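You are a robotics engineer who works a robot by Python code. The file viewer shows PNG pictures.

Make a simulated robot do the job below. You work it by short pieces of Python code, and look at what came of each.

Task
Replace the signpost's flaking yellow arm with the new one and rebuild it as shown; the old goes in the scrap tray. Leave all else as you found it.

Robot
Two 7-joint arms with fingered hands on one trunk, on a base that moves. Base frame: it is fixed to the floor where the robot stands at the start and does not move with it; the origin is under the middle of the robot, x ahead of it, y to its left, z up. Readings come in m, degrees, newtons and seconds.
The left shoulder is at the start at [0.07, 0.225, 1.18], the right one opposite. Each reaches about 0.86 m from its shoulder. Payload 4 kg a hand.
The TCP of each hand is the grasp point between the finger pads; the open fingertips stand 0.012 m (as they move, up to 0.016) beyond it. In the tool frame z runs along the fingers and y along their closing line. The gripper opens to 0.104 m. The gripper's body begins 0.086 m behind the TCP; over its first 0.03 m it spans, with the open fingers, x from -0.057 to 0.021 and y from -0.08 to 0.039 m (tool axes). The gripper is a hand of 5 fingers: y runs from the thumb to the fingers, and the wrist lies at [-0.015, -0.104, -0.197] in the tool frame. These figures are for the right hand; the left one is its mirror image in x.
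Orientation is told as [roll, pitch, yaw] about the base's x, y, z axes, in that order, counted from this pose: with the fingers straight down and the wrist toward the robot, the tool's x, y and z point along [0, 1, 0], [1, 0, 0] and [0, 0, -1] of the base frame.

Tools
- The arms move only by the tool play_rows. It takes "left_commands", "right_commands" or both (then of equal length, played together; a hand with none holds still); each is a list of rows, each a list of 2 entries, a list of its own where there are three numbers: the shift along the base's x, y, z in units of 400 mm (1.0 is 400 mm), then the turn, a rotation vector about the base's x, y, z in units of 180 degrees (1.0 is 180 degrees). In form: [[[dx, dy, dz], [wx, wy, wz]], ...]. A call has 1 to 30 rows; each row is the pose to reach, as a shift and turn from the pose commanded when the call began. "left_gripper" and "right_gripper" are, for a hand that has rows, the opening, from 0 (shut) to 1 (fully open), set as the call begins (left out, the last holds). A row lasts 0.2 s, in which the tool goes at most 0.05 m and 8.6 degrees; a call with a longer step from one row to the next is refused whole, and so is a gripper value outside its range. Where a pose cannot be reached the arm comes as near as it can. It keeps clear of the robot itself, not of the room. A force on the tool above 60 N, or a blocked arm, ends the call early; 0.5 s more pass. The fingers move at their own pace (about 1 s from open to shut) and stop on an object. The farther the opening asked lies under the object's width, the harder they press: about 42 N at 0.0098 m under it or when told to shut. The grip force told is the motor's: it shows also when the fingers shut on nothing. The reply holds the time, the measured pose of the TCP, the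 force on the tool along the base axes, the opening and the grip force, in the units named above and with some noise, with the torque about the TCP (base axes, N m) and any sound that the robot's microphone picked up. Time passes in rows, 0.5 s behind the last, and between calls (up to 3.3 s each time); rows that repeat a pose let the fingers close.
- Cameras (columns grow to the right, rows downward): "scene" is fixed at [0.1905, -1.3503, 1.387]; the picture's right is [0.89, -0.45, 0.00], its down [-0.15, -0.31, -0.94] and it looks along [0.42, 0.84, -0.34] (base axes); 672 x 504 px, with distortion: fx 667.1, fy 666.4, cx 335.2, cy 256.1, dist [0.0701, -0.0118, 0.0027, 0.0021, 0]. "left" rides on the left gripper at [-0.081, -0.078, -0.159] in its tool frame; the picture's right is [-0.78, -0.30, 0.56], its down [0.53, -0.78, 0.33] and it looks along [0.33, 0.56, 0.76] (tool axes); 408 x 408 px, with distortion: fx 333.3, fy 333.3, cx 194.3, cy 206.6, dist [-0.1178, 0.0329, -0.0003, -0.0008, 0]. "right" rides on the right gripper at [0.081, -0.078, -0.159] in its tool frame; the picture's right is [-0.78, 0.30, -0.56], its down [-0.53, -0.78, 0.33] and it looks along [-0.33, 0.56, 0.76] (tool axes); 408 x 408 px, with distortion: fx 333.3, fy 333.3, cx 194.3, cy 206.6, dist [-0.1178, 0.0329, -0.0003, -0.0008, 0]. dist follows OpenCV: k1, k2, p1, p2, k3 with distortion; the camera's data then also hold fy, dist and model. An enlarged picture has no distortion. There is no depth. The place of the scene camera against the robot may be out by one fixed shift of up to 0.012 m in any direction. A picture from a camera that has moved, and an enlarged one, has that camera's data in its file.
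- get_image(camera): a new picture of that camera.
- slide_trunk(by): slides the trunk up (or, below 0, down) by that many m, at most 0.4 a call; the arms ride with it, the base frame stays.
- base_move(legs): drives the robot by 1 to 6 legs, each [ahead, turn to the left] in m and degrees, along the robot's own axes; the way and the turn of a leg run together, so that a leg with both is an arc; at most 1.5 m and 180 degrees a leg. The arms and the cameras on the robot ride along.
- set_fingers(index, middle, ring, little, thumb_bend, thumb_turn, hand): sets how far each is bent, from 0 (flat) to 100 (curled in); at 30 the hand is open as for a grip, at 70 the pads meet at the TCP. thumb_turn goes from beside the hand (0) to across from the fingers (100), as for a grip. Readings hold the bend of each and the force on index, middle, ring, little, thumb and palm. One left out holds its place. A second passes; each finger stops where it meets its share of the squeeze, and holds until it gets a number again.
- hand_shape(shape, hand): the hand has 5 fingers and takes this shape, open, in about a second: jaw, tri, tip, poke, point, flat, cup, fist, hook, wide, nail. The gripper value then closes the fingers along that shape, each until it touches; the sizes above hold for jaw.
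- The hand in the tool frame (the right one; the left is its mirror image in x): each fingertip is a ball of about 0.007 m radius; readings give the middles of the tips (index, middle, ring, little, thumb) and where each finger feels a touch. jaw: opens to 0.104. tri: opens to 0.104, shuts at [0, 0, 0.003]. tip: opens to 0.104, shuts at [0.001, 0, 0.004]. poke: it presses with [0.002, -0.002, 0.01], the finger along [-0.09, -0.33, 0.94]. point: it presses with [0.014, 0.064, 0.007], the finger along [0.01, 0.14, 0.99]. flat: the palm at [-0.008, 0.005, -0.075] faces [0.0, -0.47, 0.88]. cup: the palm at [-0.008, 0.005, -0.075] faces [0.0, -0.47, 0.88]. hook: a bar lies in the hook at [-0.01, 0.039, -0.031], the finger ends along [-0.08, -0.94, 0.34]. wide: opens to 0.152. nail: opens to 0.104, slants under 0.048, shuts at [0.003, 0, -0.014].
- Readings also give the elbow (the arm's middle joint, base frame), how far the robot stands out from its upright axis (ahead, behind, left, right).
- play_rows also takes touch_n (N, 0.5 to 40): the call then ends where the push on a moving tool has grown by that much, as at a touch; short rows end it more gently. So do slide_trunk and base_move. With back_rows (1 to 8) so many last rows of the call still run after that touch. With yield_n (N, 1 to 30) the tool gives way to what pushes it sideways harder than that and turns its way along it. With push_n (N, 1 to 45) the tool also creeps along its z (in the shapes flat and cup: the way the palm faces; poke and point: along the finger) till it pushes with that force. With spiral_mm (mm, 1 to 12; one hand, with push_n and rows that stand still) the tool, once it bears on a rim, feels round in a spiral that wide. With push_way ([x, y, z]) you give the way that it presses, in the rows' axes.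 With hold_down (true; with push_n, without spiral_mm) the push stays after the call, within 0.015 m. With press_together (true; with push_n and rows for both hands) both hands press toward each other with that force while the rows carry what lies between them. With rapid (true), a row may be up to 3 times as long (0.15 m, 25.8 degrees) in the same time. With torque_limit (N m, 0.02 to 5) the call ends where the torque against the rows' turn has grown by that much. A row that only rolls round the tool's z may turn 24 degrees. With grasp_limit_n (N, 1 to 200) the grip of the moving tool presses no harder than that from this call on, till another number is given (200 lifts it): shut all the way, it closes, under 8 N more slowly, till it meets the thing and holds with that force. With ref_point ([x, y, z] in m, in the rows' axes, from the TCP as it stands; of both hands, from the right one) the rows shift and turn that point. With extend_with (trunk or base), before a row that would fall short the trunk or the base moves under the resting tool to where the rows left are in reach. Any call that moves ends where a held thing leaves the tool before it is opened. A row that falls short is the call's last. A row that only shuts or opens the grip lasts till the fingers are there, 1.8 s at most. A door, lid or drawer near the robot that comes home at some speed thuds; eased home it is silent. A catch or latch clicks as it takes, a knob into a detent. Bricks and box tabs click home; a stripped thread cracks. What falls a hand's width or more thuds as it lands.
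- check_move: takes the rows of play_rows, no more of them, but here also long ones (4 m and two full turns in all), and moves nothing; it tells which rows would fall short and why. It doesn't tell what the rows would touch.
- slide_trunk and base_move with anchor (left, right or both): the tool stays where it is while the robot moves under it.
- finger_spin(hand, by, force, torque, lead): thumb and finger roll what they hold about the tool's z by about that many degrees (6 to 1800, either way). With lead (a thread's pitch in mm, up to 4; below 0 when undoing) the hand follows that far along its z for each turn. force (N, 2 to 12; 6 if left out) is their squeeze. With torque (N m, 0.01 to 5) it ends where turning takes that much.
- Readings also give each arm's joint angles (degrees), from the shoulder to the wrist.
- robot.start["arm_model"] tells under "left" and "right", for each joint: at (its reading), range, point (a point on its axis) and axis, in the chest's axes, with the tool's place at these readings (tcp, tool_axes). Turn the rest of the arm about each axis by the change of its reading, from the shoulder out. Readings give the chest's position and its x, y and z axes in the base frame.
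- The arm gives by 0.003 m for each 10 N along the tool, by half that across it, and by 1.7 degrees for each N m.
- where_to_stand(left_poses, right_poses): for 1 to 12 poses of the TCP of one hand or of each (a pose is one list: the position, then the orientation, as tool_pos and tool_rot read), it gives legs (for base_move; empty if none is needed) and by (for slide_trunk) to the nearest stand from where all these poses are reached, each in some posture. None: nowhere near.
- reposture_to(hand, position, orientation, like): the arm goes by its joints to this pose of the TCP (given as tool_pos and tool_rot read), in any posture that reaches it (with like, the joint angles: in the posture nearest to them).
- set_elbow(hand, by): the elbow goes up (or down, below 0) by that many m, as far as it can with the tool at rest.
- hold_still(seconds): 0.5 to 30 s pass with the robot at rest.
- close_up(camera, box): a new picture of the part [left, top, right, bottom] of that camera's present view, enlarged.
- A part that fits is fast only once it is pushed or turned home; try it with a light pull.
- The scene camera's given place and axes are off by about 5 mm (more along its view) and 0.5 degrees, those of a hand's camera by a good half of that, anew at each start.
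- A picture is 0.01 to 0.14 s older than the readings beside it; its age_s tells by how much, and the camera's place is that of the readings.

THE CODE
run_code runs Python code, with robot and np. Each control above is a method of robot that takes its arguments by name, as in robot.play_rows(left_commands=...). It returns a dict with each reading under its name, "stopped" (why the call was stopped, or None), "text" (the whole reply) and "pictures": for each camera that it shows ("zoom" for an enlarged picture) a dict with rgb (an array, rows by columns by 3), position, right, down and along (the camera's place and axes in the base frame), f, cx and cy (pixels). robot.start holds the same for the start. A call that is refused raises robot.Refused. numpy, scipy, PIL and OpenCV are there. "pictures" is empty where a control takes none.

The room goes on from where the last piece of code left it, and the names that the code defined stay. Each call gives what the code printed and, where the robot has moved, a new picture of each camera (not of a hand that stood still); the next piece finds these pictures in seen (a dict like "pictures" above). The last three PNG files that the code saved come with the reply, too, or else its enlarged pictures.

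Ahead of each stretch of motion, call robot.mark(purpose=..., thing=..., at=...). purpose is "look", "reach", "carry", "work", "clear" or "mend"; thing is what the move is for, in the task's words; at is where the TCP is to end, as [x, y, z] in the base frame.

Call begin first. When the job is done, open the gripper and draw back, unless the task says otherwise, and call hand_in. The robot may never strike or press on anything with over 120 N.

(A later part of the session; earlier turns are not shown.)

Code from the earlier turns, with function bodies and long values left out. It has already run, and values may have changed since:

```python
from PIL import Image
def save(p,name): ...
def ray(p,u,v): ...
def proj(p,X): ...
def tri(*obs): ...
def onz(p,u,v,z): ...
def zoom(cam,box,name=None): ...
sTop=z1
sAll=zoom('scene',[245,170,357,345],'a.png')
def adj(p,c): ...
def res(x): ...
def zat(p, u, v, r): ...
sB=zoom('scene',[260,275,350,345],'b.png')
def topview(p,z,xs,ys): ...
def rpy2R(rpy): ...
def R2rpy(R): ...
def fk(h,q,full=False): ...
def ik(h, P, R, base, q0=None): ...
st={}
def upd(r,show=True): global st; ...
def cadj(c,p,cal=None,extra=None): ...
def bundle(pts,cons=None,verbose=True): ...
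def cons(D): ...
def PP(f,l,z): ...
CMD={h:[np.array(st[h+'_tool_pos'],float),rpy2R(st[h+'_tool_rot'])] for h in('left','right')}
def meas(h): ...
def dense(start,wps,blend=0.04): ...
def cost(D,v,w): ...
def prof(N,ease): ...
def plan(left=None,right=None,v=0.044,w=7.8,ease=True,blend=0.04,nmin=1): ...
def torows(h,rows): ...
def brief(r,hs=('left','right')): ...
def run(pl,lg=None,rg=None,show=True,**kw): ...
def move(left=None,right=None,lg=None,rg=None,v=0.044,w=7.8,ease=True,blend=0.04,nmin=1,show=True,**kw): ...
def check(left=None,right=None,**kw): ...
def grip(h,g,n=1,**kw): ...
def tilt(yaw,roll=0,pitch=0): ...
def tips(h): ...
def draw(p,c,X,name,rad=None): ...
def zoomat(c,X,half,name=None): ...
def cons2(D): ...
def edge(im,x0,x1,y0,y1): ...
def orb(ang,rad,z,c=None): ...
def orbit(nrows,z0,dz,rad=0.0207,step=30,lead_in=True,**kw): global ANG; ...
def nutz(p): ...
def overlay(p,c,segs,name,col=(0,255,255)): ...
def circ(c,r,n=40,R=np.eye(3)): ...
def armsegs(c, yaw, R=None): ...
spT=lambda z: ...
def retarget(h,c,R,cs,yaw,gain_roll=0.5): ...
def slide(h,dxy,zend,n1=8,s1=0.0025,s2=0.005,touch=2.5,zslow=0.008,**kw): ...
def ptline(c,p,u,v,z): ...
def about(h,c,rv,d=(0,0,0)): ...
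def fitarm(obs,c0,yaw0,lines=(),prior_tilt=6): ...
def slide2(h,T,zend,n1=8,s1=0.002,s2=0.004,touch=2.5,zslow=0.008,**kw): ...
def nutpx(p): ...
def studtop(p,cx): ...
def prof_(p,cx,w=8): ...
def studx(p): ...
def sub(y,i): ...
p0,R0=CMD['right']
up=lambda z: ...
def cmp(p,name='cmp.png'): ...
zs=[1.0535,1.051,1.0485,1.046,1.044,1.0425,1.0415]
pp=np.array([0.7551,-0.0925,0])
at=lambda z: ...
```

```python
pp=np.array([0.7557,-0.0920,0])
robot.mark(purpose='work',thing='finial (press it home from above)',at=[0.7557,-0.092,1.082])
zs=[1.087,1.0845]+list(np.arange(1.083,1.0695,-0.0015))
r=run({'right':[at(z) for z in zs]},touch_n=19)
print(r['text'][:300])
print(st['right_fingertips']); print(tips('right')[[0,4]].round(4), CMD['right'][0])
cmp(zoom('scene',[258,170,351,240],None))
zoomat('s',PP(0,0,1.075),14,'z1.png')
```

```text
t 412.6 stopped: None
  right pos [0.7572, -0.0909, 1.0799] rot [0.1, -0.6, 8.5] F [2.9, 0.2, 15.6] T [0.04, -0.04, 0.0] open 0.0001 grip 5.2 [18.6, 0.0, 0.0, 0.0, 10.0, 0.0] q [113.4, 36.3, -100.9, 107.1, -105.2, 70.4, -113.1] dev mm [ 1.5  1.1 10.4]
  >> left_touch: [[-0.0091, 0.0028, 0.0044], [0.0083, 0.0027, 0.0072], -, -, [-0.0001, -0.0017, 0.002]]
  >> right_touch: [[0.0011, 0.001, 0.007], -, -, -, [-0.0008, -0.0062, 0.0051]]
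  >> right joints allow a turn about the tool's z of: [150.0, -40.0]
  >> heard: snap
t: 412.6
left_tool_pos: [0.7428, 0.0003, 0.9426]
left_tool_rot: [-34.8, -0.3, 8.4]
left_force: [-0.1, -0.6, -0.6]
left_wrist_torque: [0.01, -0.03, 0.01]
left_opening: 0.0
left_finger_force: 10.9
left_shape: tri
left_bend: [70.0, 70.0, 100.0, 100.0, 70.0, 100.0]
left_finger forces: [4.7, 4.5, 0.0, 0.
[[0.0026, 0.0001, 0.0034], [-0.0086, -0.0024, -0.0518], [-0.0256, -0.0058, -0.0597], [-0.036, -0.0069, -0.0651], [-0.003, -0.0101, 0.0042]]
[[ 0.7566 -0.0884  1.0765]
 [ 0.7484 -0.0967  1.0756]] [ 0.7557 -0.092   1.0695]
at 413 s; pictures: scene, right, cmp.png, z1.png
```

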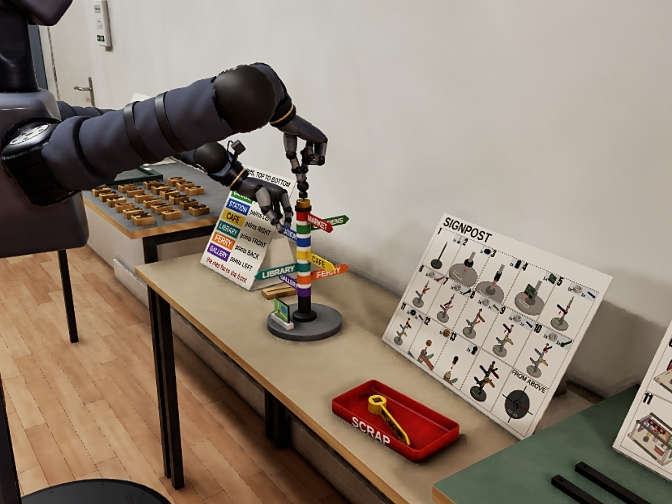

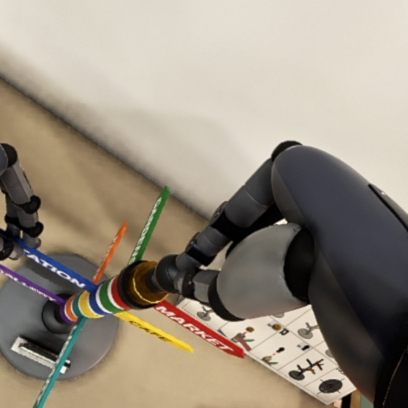

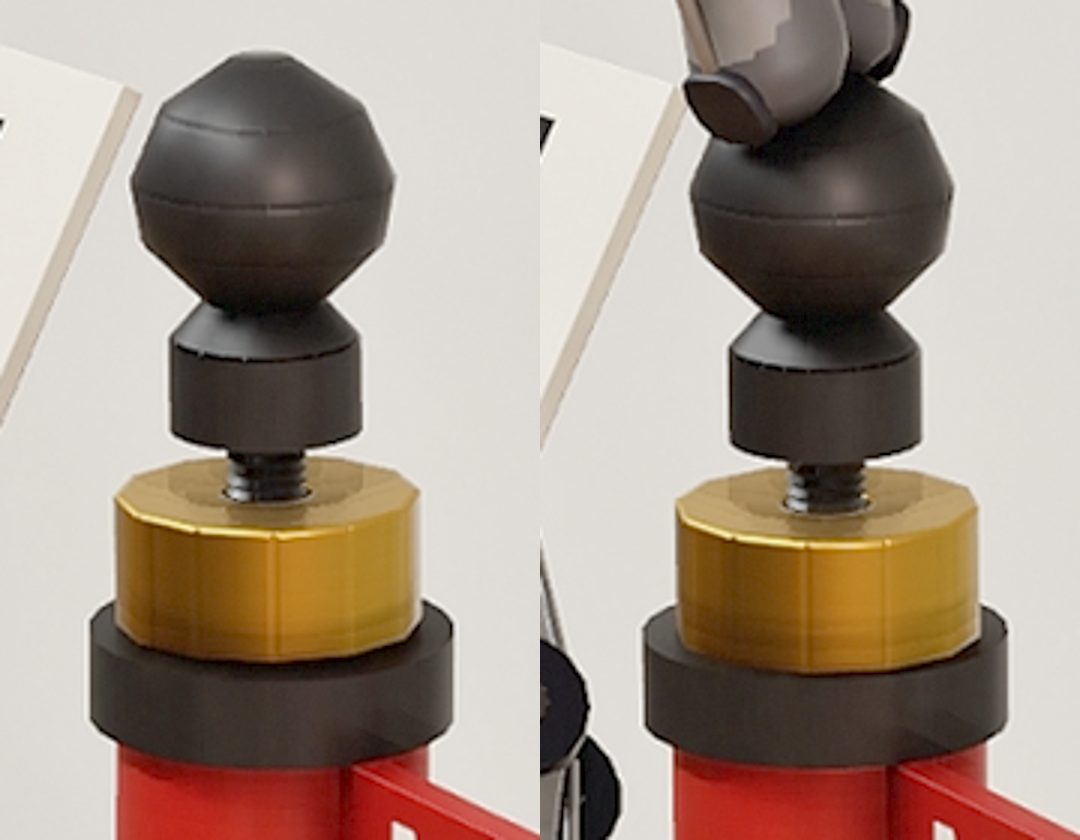

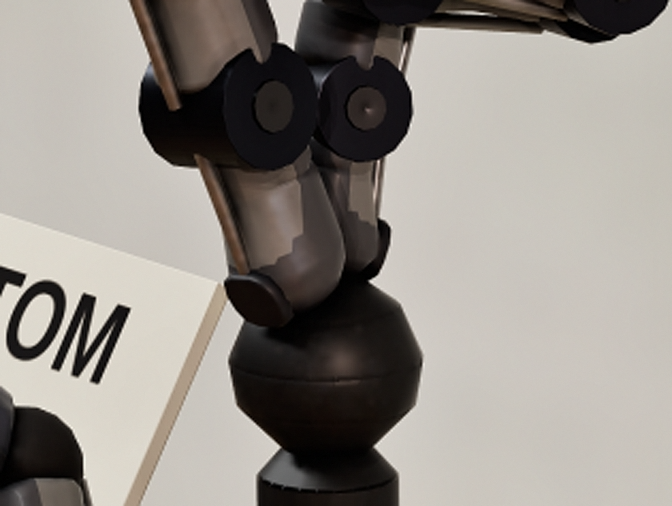

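```python
robot.mark(purpose='reach',thing='finial (its foot, for the light pull)',at=[float(p0[0]),float(p0[1]),1.0475])
r=run({'right':[at(1.079),at(1.086),at(1.086),up(1.078),up(1.064),up(1.053),up(1.0478)]},rg=0.36,grasp_limit_n=8)
cmp(zoom('scene',[258,170,351,240],None))
print(tips('right')[[0,4]].round(4))
```

```text
t 414.4 stopped: None
  right pos [0.7554, -0.0931, 1.0477] rot [0.0, 0.3, 8.5] F [-0.1, -0.1, 0.3] T [0.01, 0.0, -0.02] open 0.0363 grip 0.1 [0.1, 0.0, 0.0, 0.0, 0.0, 0.0] q [110.5, 36.6, -102.4, 108.6, -108.7, 69.1, -111.0] dev mm [-0.4 -1.  -0.1]
  >> left_touch: [[-0.0085, 0.0029, 0.0044], [0.0088, 0.0034, 0.0066], -, -, [0.0, -0.0012, 0.0017]]
  >> right joints allow a turn about the tool's z of: [310.0, -40.0]
[[ 0.7787 -0.0864  1.0433]
 [ 0.73   -0.1009  1.0453]]
at 414 s; pictures: scene, right, cmp.png
```

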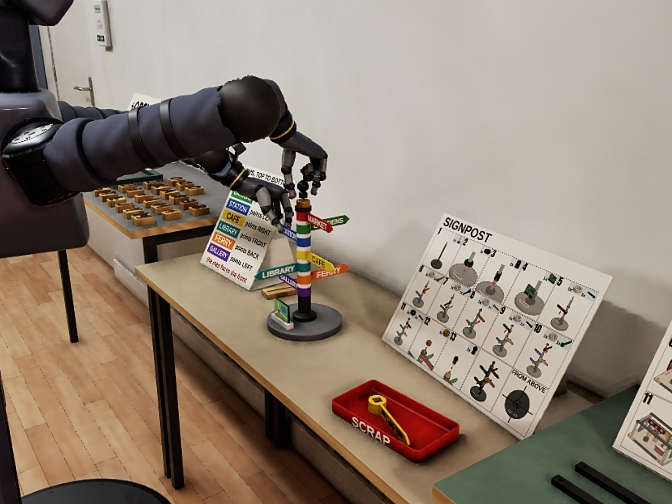

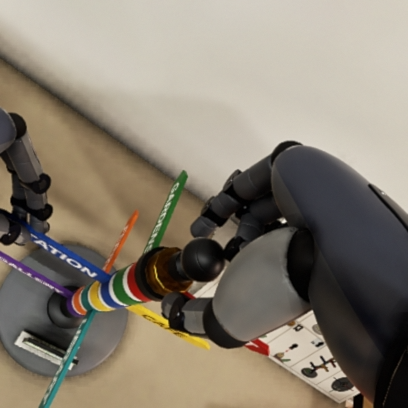

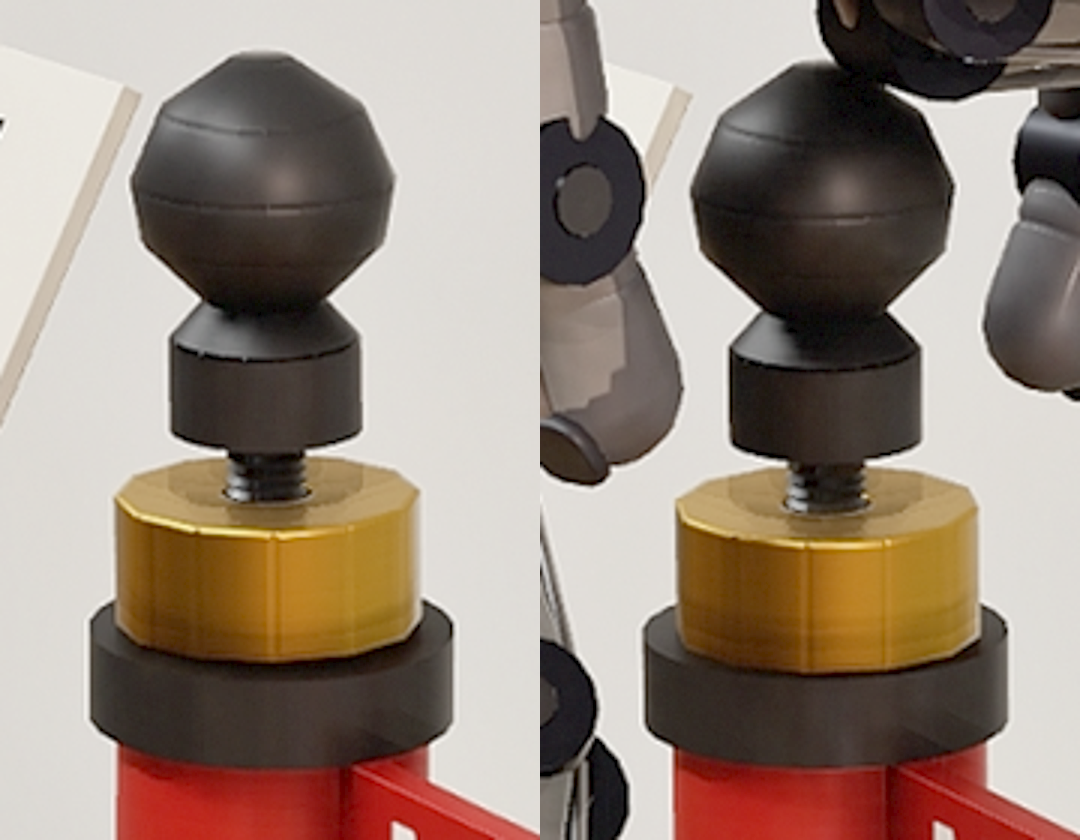

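```python
robot.mark(purpose='work',thing='finial (light pull to check the fit)',at=[float(p0[0]),float(p0[1]),1.050])
r=grip('right',0.0,n=1,grasp_limit_n=8)
F0=np.array(r['right_force'])
if F0[2]>-1.5:
    r=run({'right':[up(z) for z in (1.0484,1.0490,1.0496,1.0502,1.0502,1.0502)]},touch_n=2.5+max(0,F0[2]))
cmp(zoom('scene',[258,170,351,240],None))
print(tips('right')[[0,4]].round(4))
```

```text
t 416.1 stopped: None
  right pos [0.7584, -0.092, 1.0509] rot [0.0, 0.0, 8.5] F [1.1, -0.2, 5.3] T [0.05, -0.03, -0.04] open 0.0107 grip 8.3 [10.1, 0.0, 0.0, 0.0, 7.6, 0.0] q [110.7, 36.6, -102.2, 108.5, -108.6, 69.1, -111.0] dev mm [2.6 0.1 3.1]
  >> left_mean force: [-0.08, 0.39, 0.08]
  >> left_touch: [[-0.0089, 0.0034, 0.0038], [0.0073, 0.0037, 0.008], -, -, [0.0006, -0.0003, 0.0021]]
  >> right_mean force: [0.75, -0.1, 1.59]
  >> right_touch: [[0.0006, 0.0084, 0.0021], -, -, -, [-0.0001, -0.0131, 0.0003]]
  >> right joints allow a turn about the tool's z of: [310.0, -40.0]
t 417.5 stopped: None
  right pos [0.7581, -0.0922, 1.051] rot [-0.1, 0.1, 8.5] F [2.0, 1.0, 2.5] T [0.03, -0.06, -0.01] open 0.0109 grip 8.3 [10.3, 0.0, 0.0, 0.0, 6.9, 0.1] q [110.7, 36.6, -102.2, 108.5, -108.5, 69.1, -111.2] dev mm [ 2.3 -0.1  0.8]
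  >> left_mean force: [0.19, 1.11, 1.01]
  >> left_touch: [[-0.0082, 0.0029, 0.0035], [0.0066, 0.0036, 0.0076], -, -, [0.0, 0.0003, 0.0012]]
  >> right_mean force: [2.09, 0.63, 2.41]
  >> right_touch: [[0.0007, 0.008, 0.0025], -, -, -, [-0.0007, -0.013, -0.0012]]
  >> right joints allow a turn about the tool's z of: [310.0, -40.0]
[[ 0.7661 -0.0886  1.0485]
 [ 0.7444 -0.0967  1.0478]]
at 418 s; pictures: scene, right, cmp.png
```

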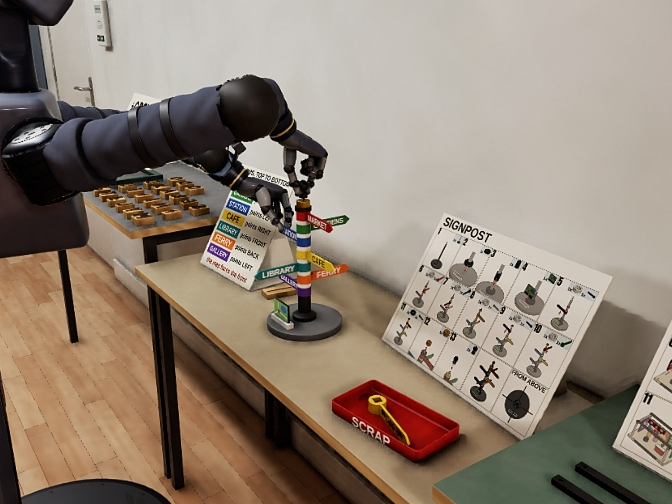

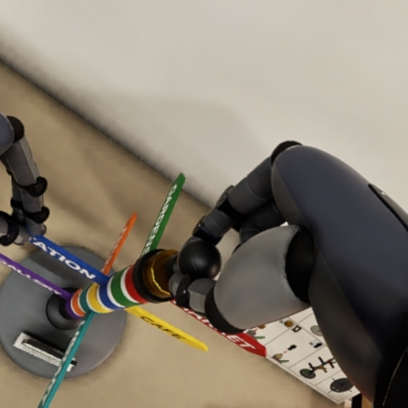

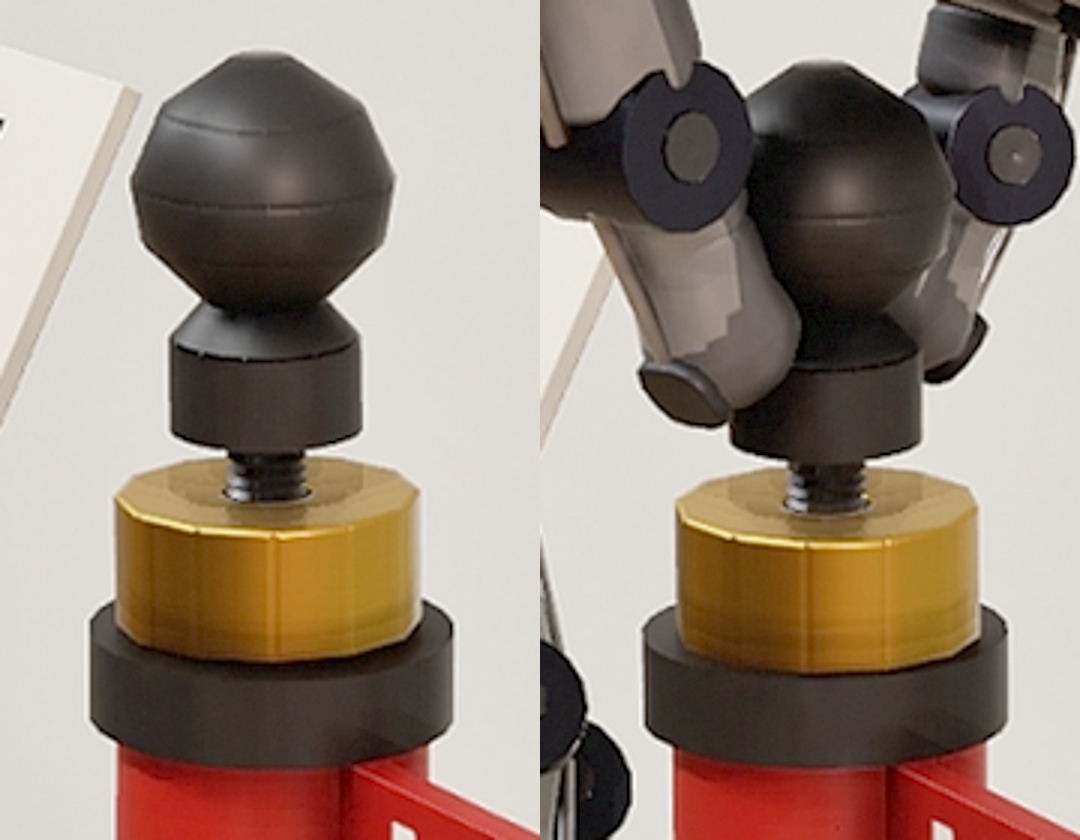

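```python
zs=list(np.arange(1.0508,1.0561,0.0006))
r=run({'right':[up(z) for z in zs]+[up(zs[-1])]*2},touch_n=4.0)
cmp(zoom('scene',[258,170,351,240],None))
print(tips('right')[[0,4]].round(4),CMD['right'][0])
```

```text
t 419.1 stopped: stopped in row 5 (right hand): the force on the tool changed by as much as was asked; the commanded pose now lies on the row's line, as far along as the tool got
  right pos [0.7557, -0.0918, 1.0504] rot [0.0, 0.2, 8.5] F [1.6, 2.3, -1.2] T [0.02, -0.05, 0.02] open 0.0107 grip 7.7 [7.2, 0.0, 0.0, 0.1, 5.8, 0.0] q [110.9, 36.6, -102.1, 108.6, -108.1, 69.4, -111.2] dev mm [0. 0. 0.]
  >> left_touch: [[-0.0085, 0.0029, 0.0036], [0.0068, 0.0037, 0.0069], -, -, [-0.0016, 0.0003, 0.0021]]
  >> right_touch: [[0.0026, 0.0103, -0.0008], -, -, -, [0.0009, -0.0129, -0.0028]]
  >> right joints allow a turn about the tool's z of: [310.0, -40.0]
  >> stopped in row 5 (right hand): the force on the tool changed by as much as was asked; the commanded pose now lies on the row's line, as far along as the tool got
[[ 0.7626 -0.0874  1.0477]
 [ 0.7433 -0.0943  1.048 ]] [ 0.7557 -0.0918  1.0504]
at 419 s; pictures: scene, cmp.png
```

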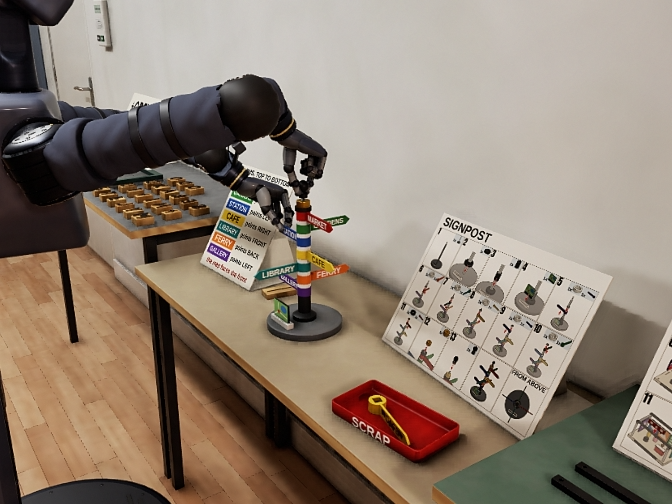

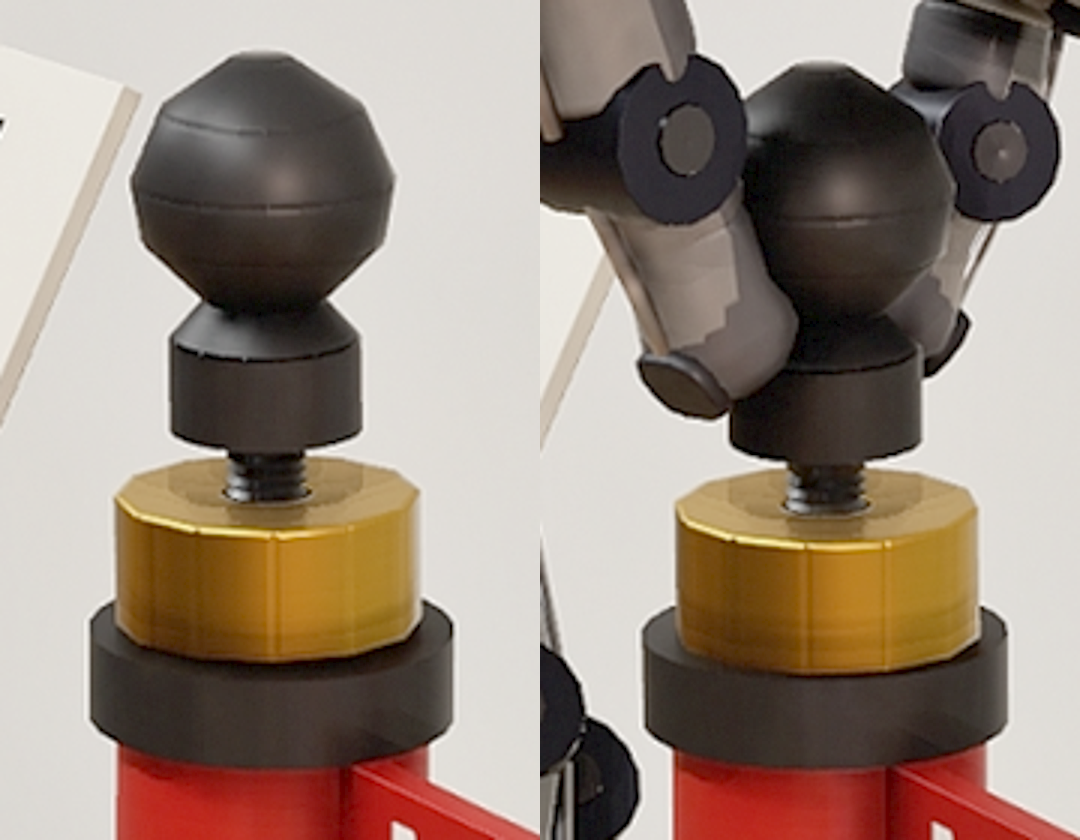

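```python
def boxof(p):
    k=p['f']/667.1; l=335.2-p['cx']/k; t=256.1-p['cy']/k
    return [l,t,l+672/k,t+506/k]
print(boxof(sB),boxof(sTop),boxof(sAll))
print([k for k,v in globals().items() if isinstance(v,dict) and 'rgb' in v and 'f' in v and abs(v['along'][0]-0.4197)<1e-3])
b=[int(round(x)) for x in boxof(sB)]
pB=zoom('scene',b,None); print(pB['f'],pB['cx'],pB['cy'],sB['f'],sB['cx'],sB['cy'])
o=Image.new('RGB',(1344,506)); o.paste(Image.fromarray(sB['rgb']),(0,0)); o.paste(Image.fromarray(pB['rgb']),(672,0)); o.save('cB.png')
```

```text
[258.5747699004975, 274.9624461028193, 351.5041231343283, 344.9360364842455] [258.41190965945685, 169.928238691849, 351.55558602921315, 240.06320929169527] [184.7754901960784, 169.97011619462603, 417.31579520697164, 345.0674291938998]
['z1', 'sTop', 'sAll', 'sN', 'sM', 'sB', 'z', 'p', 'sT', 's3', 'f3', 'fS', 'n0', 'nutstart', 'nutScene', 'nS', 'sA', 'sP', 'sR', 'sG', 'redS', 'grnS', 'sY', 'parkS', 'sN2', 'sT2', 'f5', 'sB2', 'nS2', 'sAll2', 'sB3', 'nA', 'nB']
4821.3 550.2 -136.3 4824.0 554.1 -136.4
at 419 s; pictures: cB.png
```

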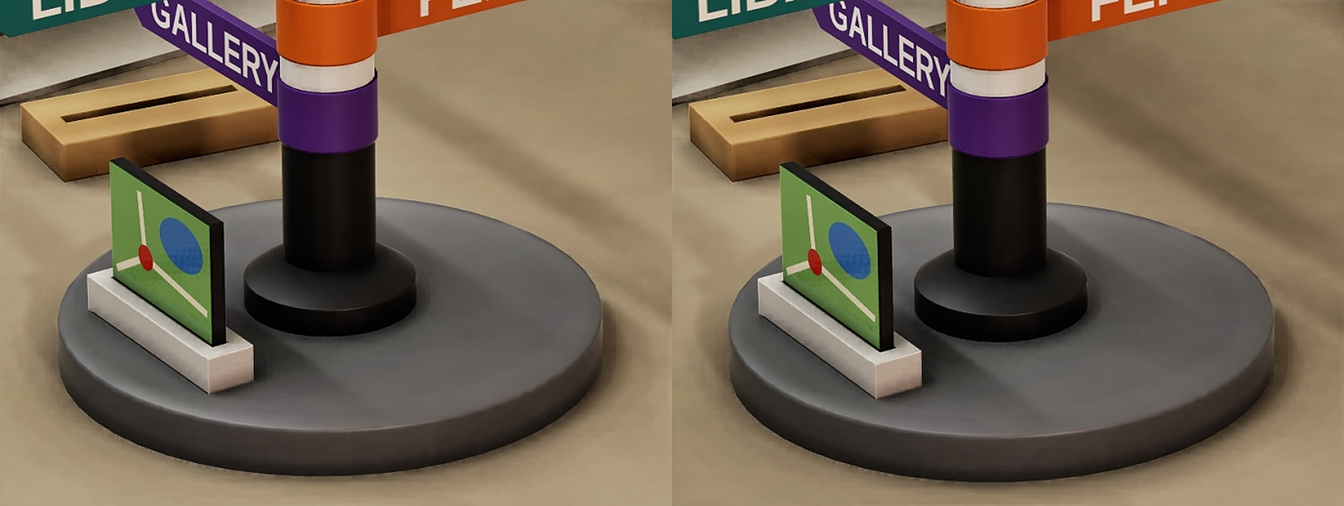

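```python
pr=CMD['right'][0].copy(); pl_,RLc=CMD['left'][0].copy(),CMD['left'][1]
endR=np.array([0.64,-0.24,1.12]); endL=np.array([0.62,0.17,1.09])
Lw=[(PP(0,.117,.987),None),(PP(-0.01,.14,1.02),None)]
Rw=[(np.array([pr[0],pr[1],1.095]),None),(np.array([pr[0]-0.01,pr[1]-0.012,1.115]),None)]
pl1=plan(left=Lw,right=Rw,v=0.02,blend=0.01)
for h in pl1: print(h,[np.round(a[0],4).tolist() for a in pl1[h]])
print(check(left=Lw+[(endL,None)],right=Rw+[(endR,None)]))
```

```text
left [[0.7435, 0.0024, 0.9491], [0.7423, 0.0097, 0.9621], [0.7406, 0.0194, 0.9795], [0.7363, 0.0295, 0.9961], [0.7312, 0.0377, 1.0089], [0.728, 0.0428, 1.0168], [0.7267, 0.0449, 1.02]]
right [[0.7557, -0.0918, 1.0557], [0.7557, -0.0918, 1.067], [0.7557, -0.0918, 1.082], [0.7541, -0.0937, 1.0967], [0.7499, -0.0988, 1.1067], [0.7469, -0.1024, 1.1126], [0.7457, -0.1038, 1.115]]
rows 9 every row is in reach
left fingertips at the last pose, as now bent (base frame): [[0.626, 0.163, 1.092], [0.626, 0.176, 1.082], [0.607, 0.228, 1.13], [0.604, 0.24, 1.127], [0.617, 0.169, 1.089]]
right fingertips at the last pose, as now bent (base frame): [[0.648, -0.238, 1.12], [0.639, -0.249, 1.182], [0.64, -0.267, 1.189], [0.64, -0.28, 1.193], [0.627, -0.242, 1.121]]
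None
at 419 s; pictures: scene
```

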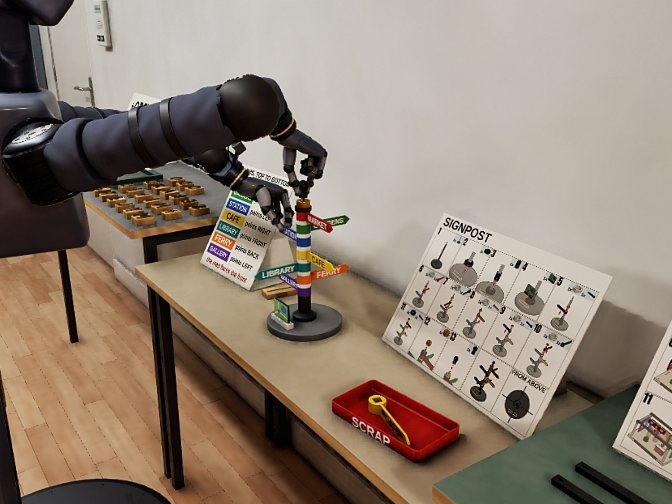

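```python
robot.mark(purpose='clear',thing='signpost',at=[0.746,-0.104,1.115])
pl={h:[tuple(CMD[h])]*2+pl1[h] for h in pl1}
r=run(pl,lg=0.28,rg=0.40)
cmp(zoom('scene',[258,170,351,240],None))
```

```text
t 422.4 stopped: None
  left pos [0.7269, 0.0451, 1.0217] rot [-34.9, -0.3, 8.5] F [-0.1, 0.4, -0.7] T [0.02, -0.01, 0.0] open 0.0293 grip 0.0 [0.1, 0.1, 0.1, 0.1, 0.0, 0.0] q [86.3, 46.3, -86.3, 122.5, 48.7, -60.9, 106.4] dev mm [0.2 0.2 1.7]
  right pos [0.7457, -0.1051, 1.1182] rot [0.0, 0.2, 8.5] F [-0.1, -0.9, -0.4] T [-0.03, 0.0, -0.03] open 0.043 grip 0.0 [0.0, 0.1, 0.0, 0.1, 0.0, 0.1] q [116.4, 38.6, -97.7, 107.5, -100.3, 74.4, -116.6] dev mm [ 0.  -1.3  3.2]
  >> left joints allow a turn about the tool's z of: [50.0, -100.0]
  >> right joints allow a turn about the tool's z of: [140.0, -40.0]
at 422 s; pictures: scene, right, left, cmp.png
```

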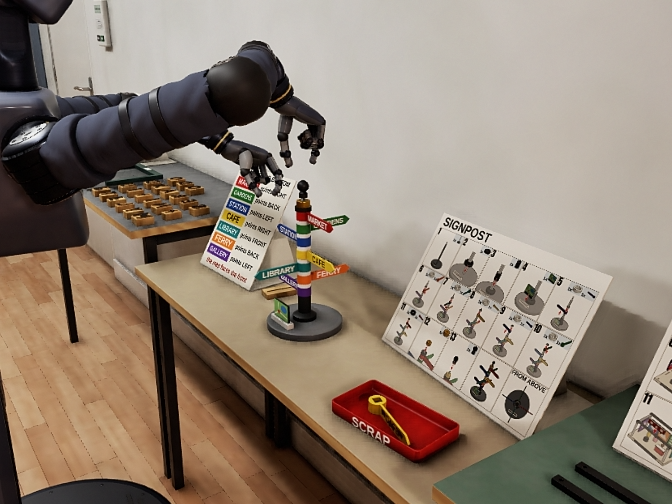

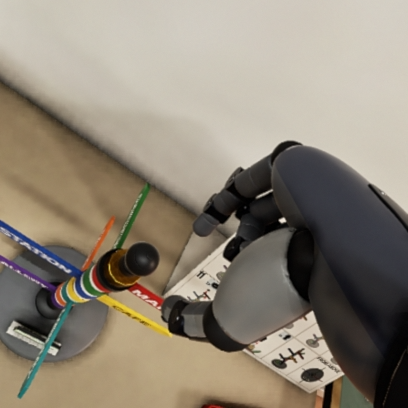

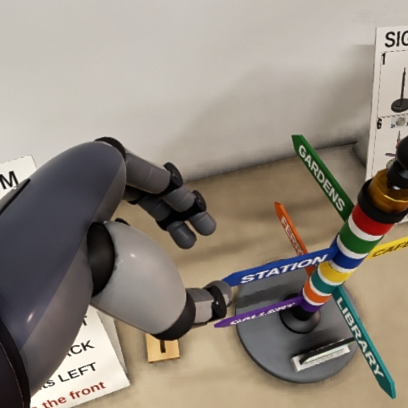

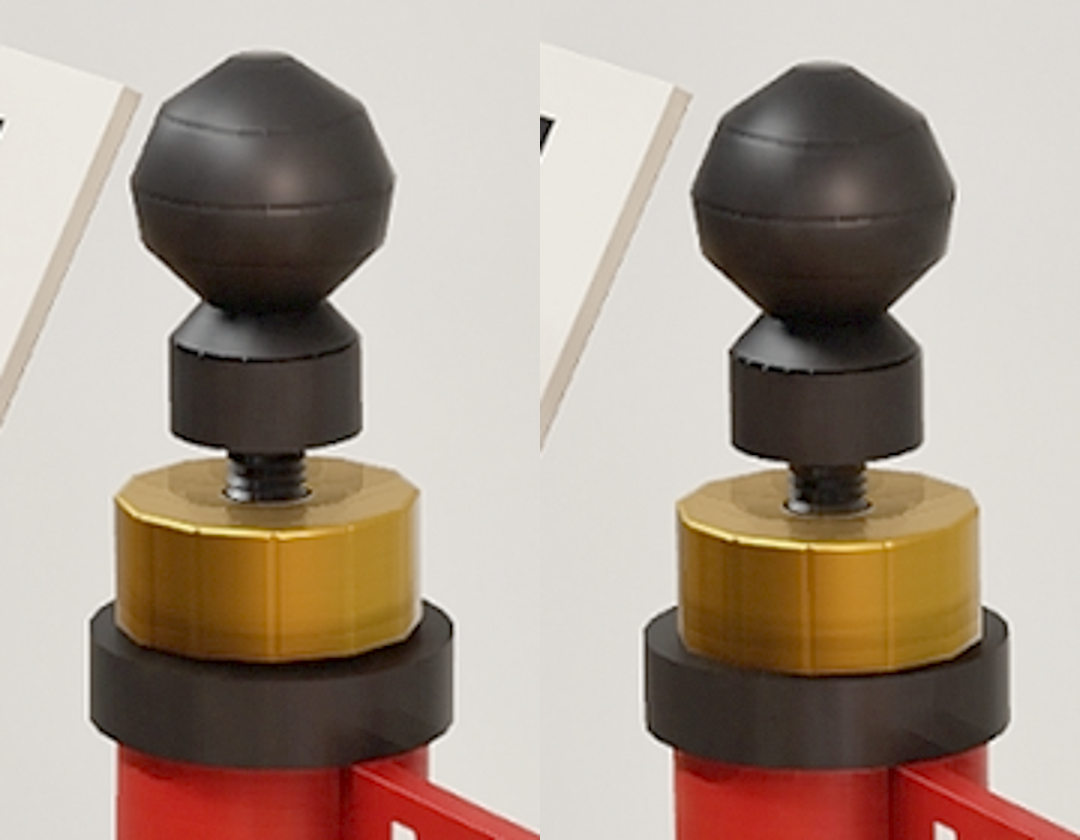

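```python
for n in ('z1','sN','sM','sT'): print(n,np.round(boxof(globals()[n]),1),globals()[n]['f'])
def same(ref):
    b=boxof(ref); p=zoom('scene',[int(round(x)) for x in b],None)
    k=ref['f']/p['f']
    M=np.array([[k,0,ref['cx']-k*p['cx']],[0,k,ref['cy']-k*p['cy']]])
    import cv2
    return cv2.warpAffine(p['rgb'],M,(672,506),flags=cv2.INTER_CUBIC)
cur={n:same(globals()[n]) for n in ('sTop','sM','sB')}
def side(n,box,s,name):
    a=Image.fromarray(globals()[n]['rgb']).crop(box); b=Image.fromarray(cur[n]).crop(box)
    w,h=a.size; o=Image.new('RGB',(2*w*s,h*s)); o.paste(a.resize((w*s,h*s),Image.BICUBIC),(0,0)); o.paste(b.resize((w*s,h*s),Image.BICUBIC),(w*s,0)); o.save(name)
side('sTop',(170,150,500,506),2,'k1.png')
side('sM',(0,0,672,506),1,'k2.png')
```

```text
z1 [258.4 169.9 351.6 240.1] 4812.9
sN [170.5 228.7 300.  326.3] 3460.2
sM [258.4 214.9 351.6 285.1] 4812.9
sT [324.9 364.5 469.1 473. ] 3110.4
at 422 s; pictures: k1.png, k2.png
```

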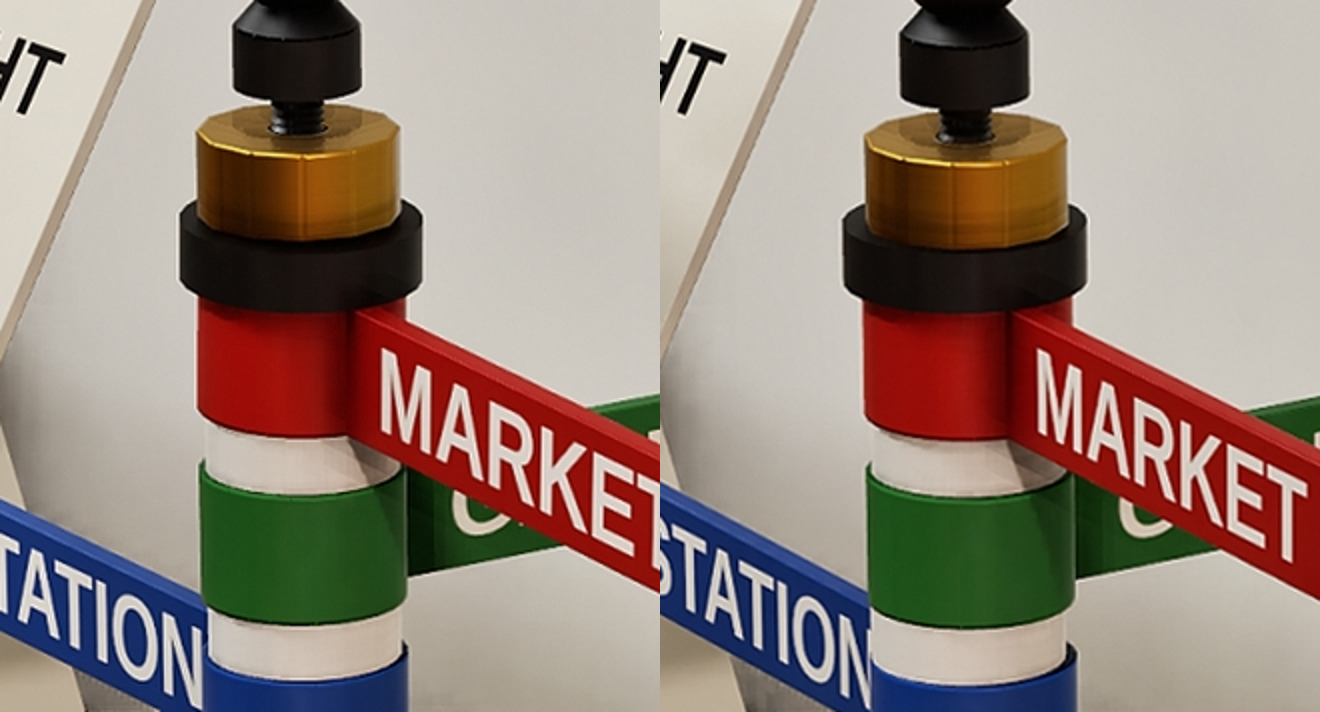

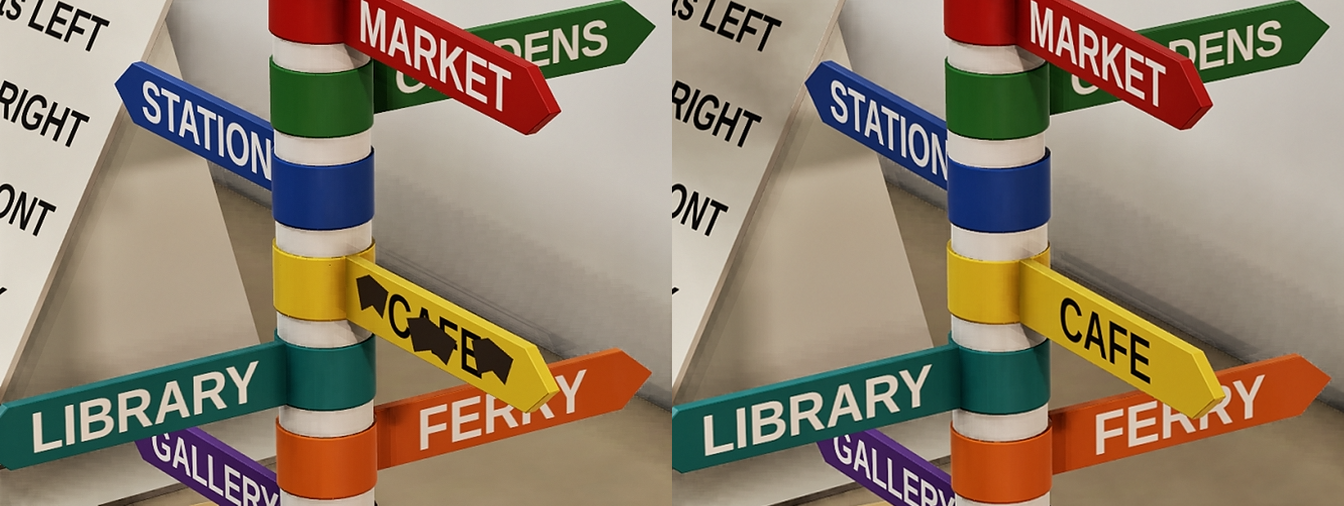

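```python
robot.mark(purpose='clear',thing='signpost',at=endR.tolist())
r=move(left=[(endL,None)],right=[(endR,None)],lg=1.0,rg=1.0,v=0.04,grasp_limit_n=200)
zoom('scene',[185,165,417,345],'f1.png')
zoom('scene',[320,360,470,473],'f2.png')
p=robot.get_image(camera='scene')['pictures']['scene']
s0=robot.start['pictures']['scene']['rgb']
o=Image.new('RGB',(1344,504)); o.paste(Image.fromarray(s0),(0,0)); o.paste(Image.fromarray(p['rgb']),(672,0)); o.save('f3.png')
```

```text
t 424.3 stopped: None
  left pos [0.6198, 0.1716, 1.09] rot [-34.9, -0.3, 8.5] F [-0.1, 0.2, 1.3] T [0.02, -0.01, 0.02] open 0.1029 grip 0.1 [0.1, 0.0, 0.0, 0.1, 0.0, 0.1] q [93.4, 79.5, -76.5, 142.4, 73.4, -60.1, 90.3] dev mm [-0.2  1.6  0. ]
  right pos [0.6399, -0.2418, 1.1219] rot [0.1, 0.1, 8.5] F [0.2, -0.5, -0.4] T [0.03, -0.01, 0.0] open 0.0918 grip 0.0 [0.0, 0.1, 0.0, 0.0, 0.0, 0.0] q [121.1, 70.0, -93.6, 129.6, -94.5, 80.1, -127.2] dev mm [-0.1 -1.8  1.9]
  >> left joints allow a turn about the tool's z of: [40.0, -140.0]
  >> right joints allow a turn about the tool's z of: [320.0, -30.0]
at 425 s; pictures: scene, right, left, f1.png, f2.png, f3.png
```

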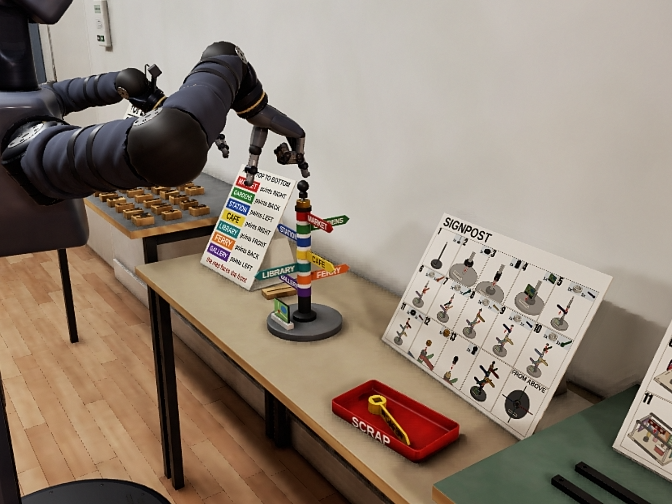

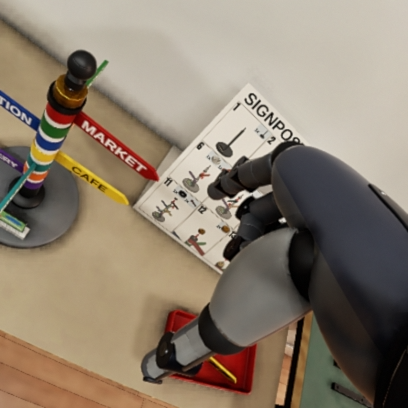

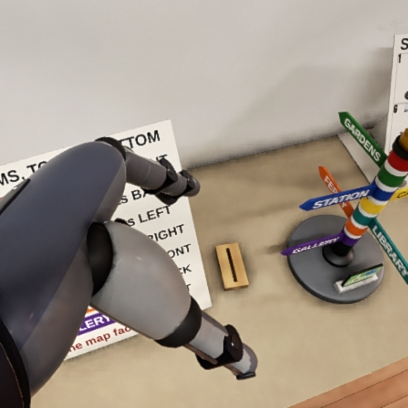

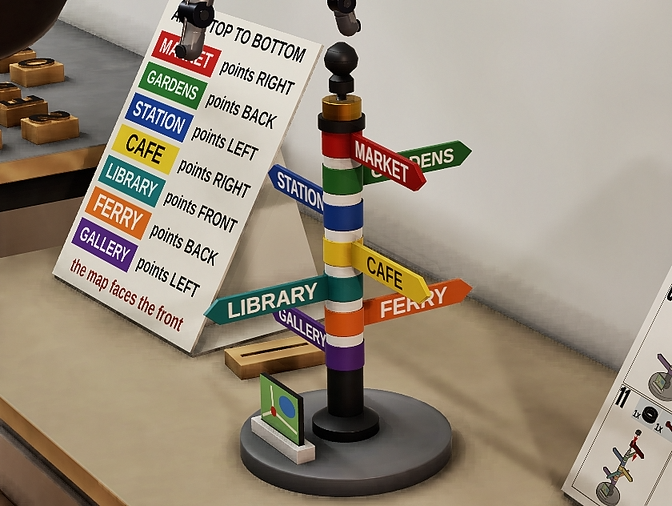

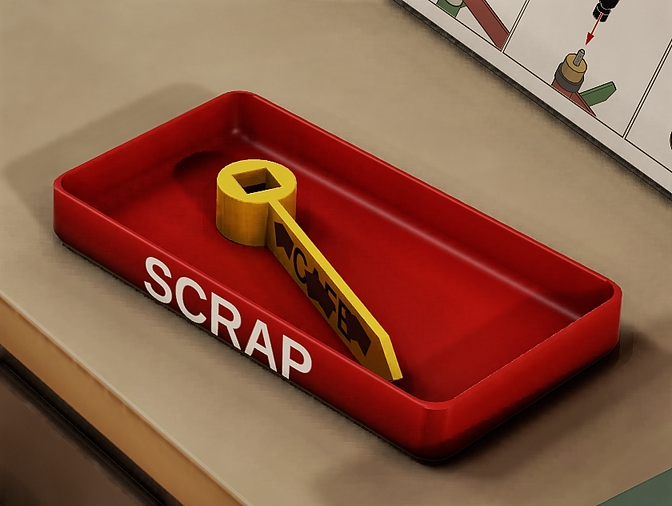

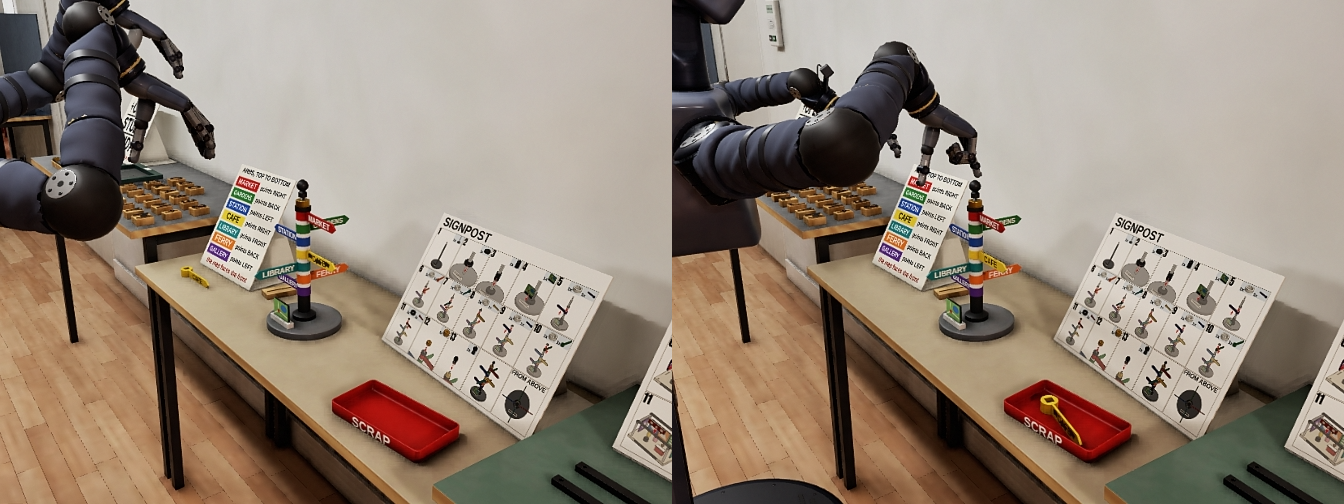

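Request:
hand_in()

```text
Handed in.
```

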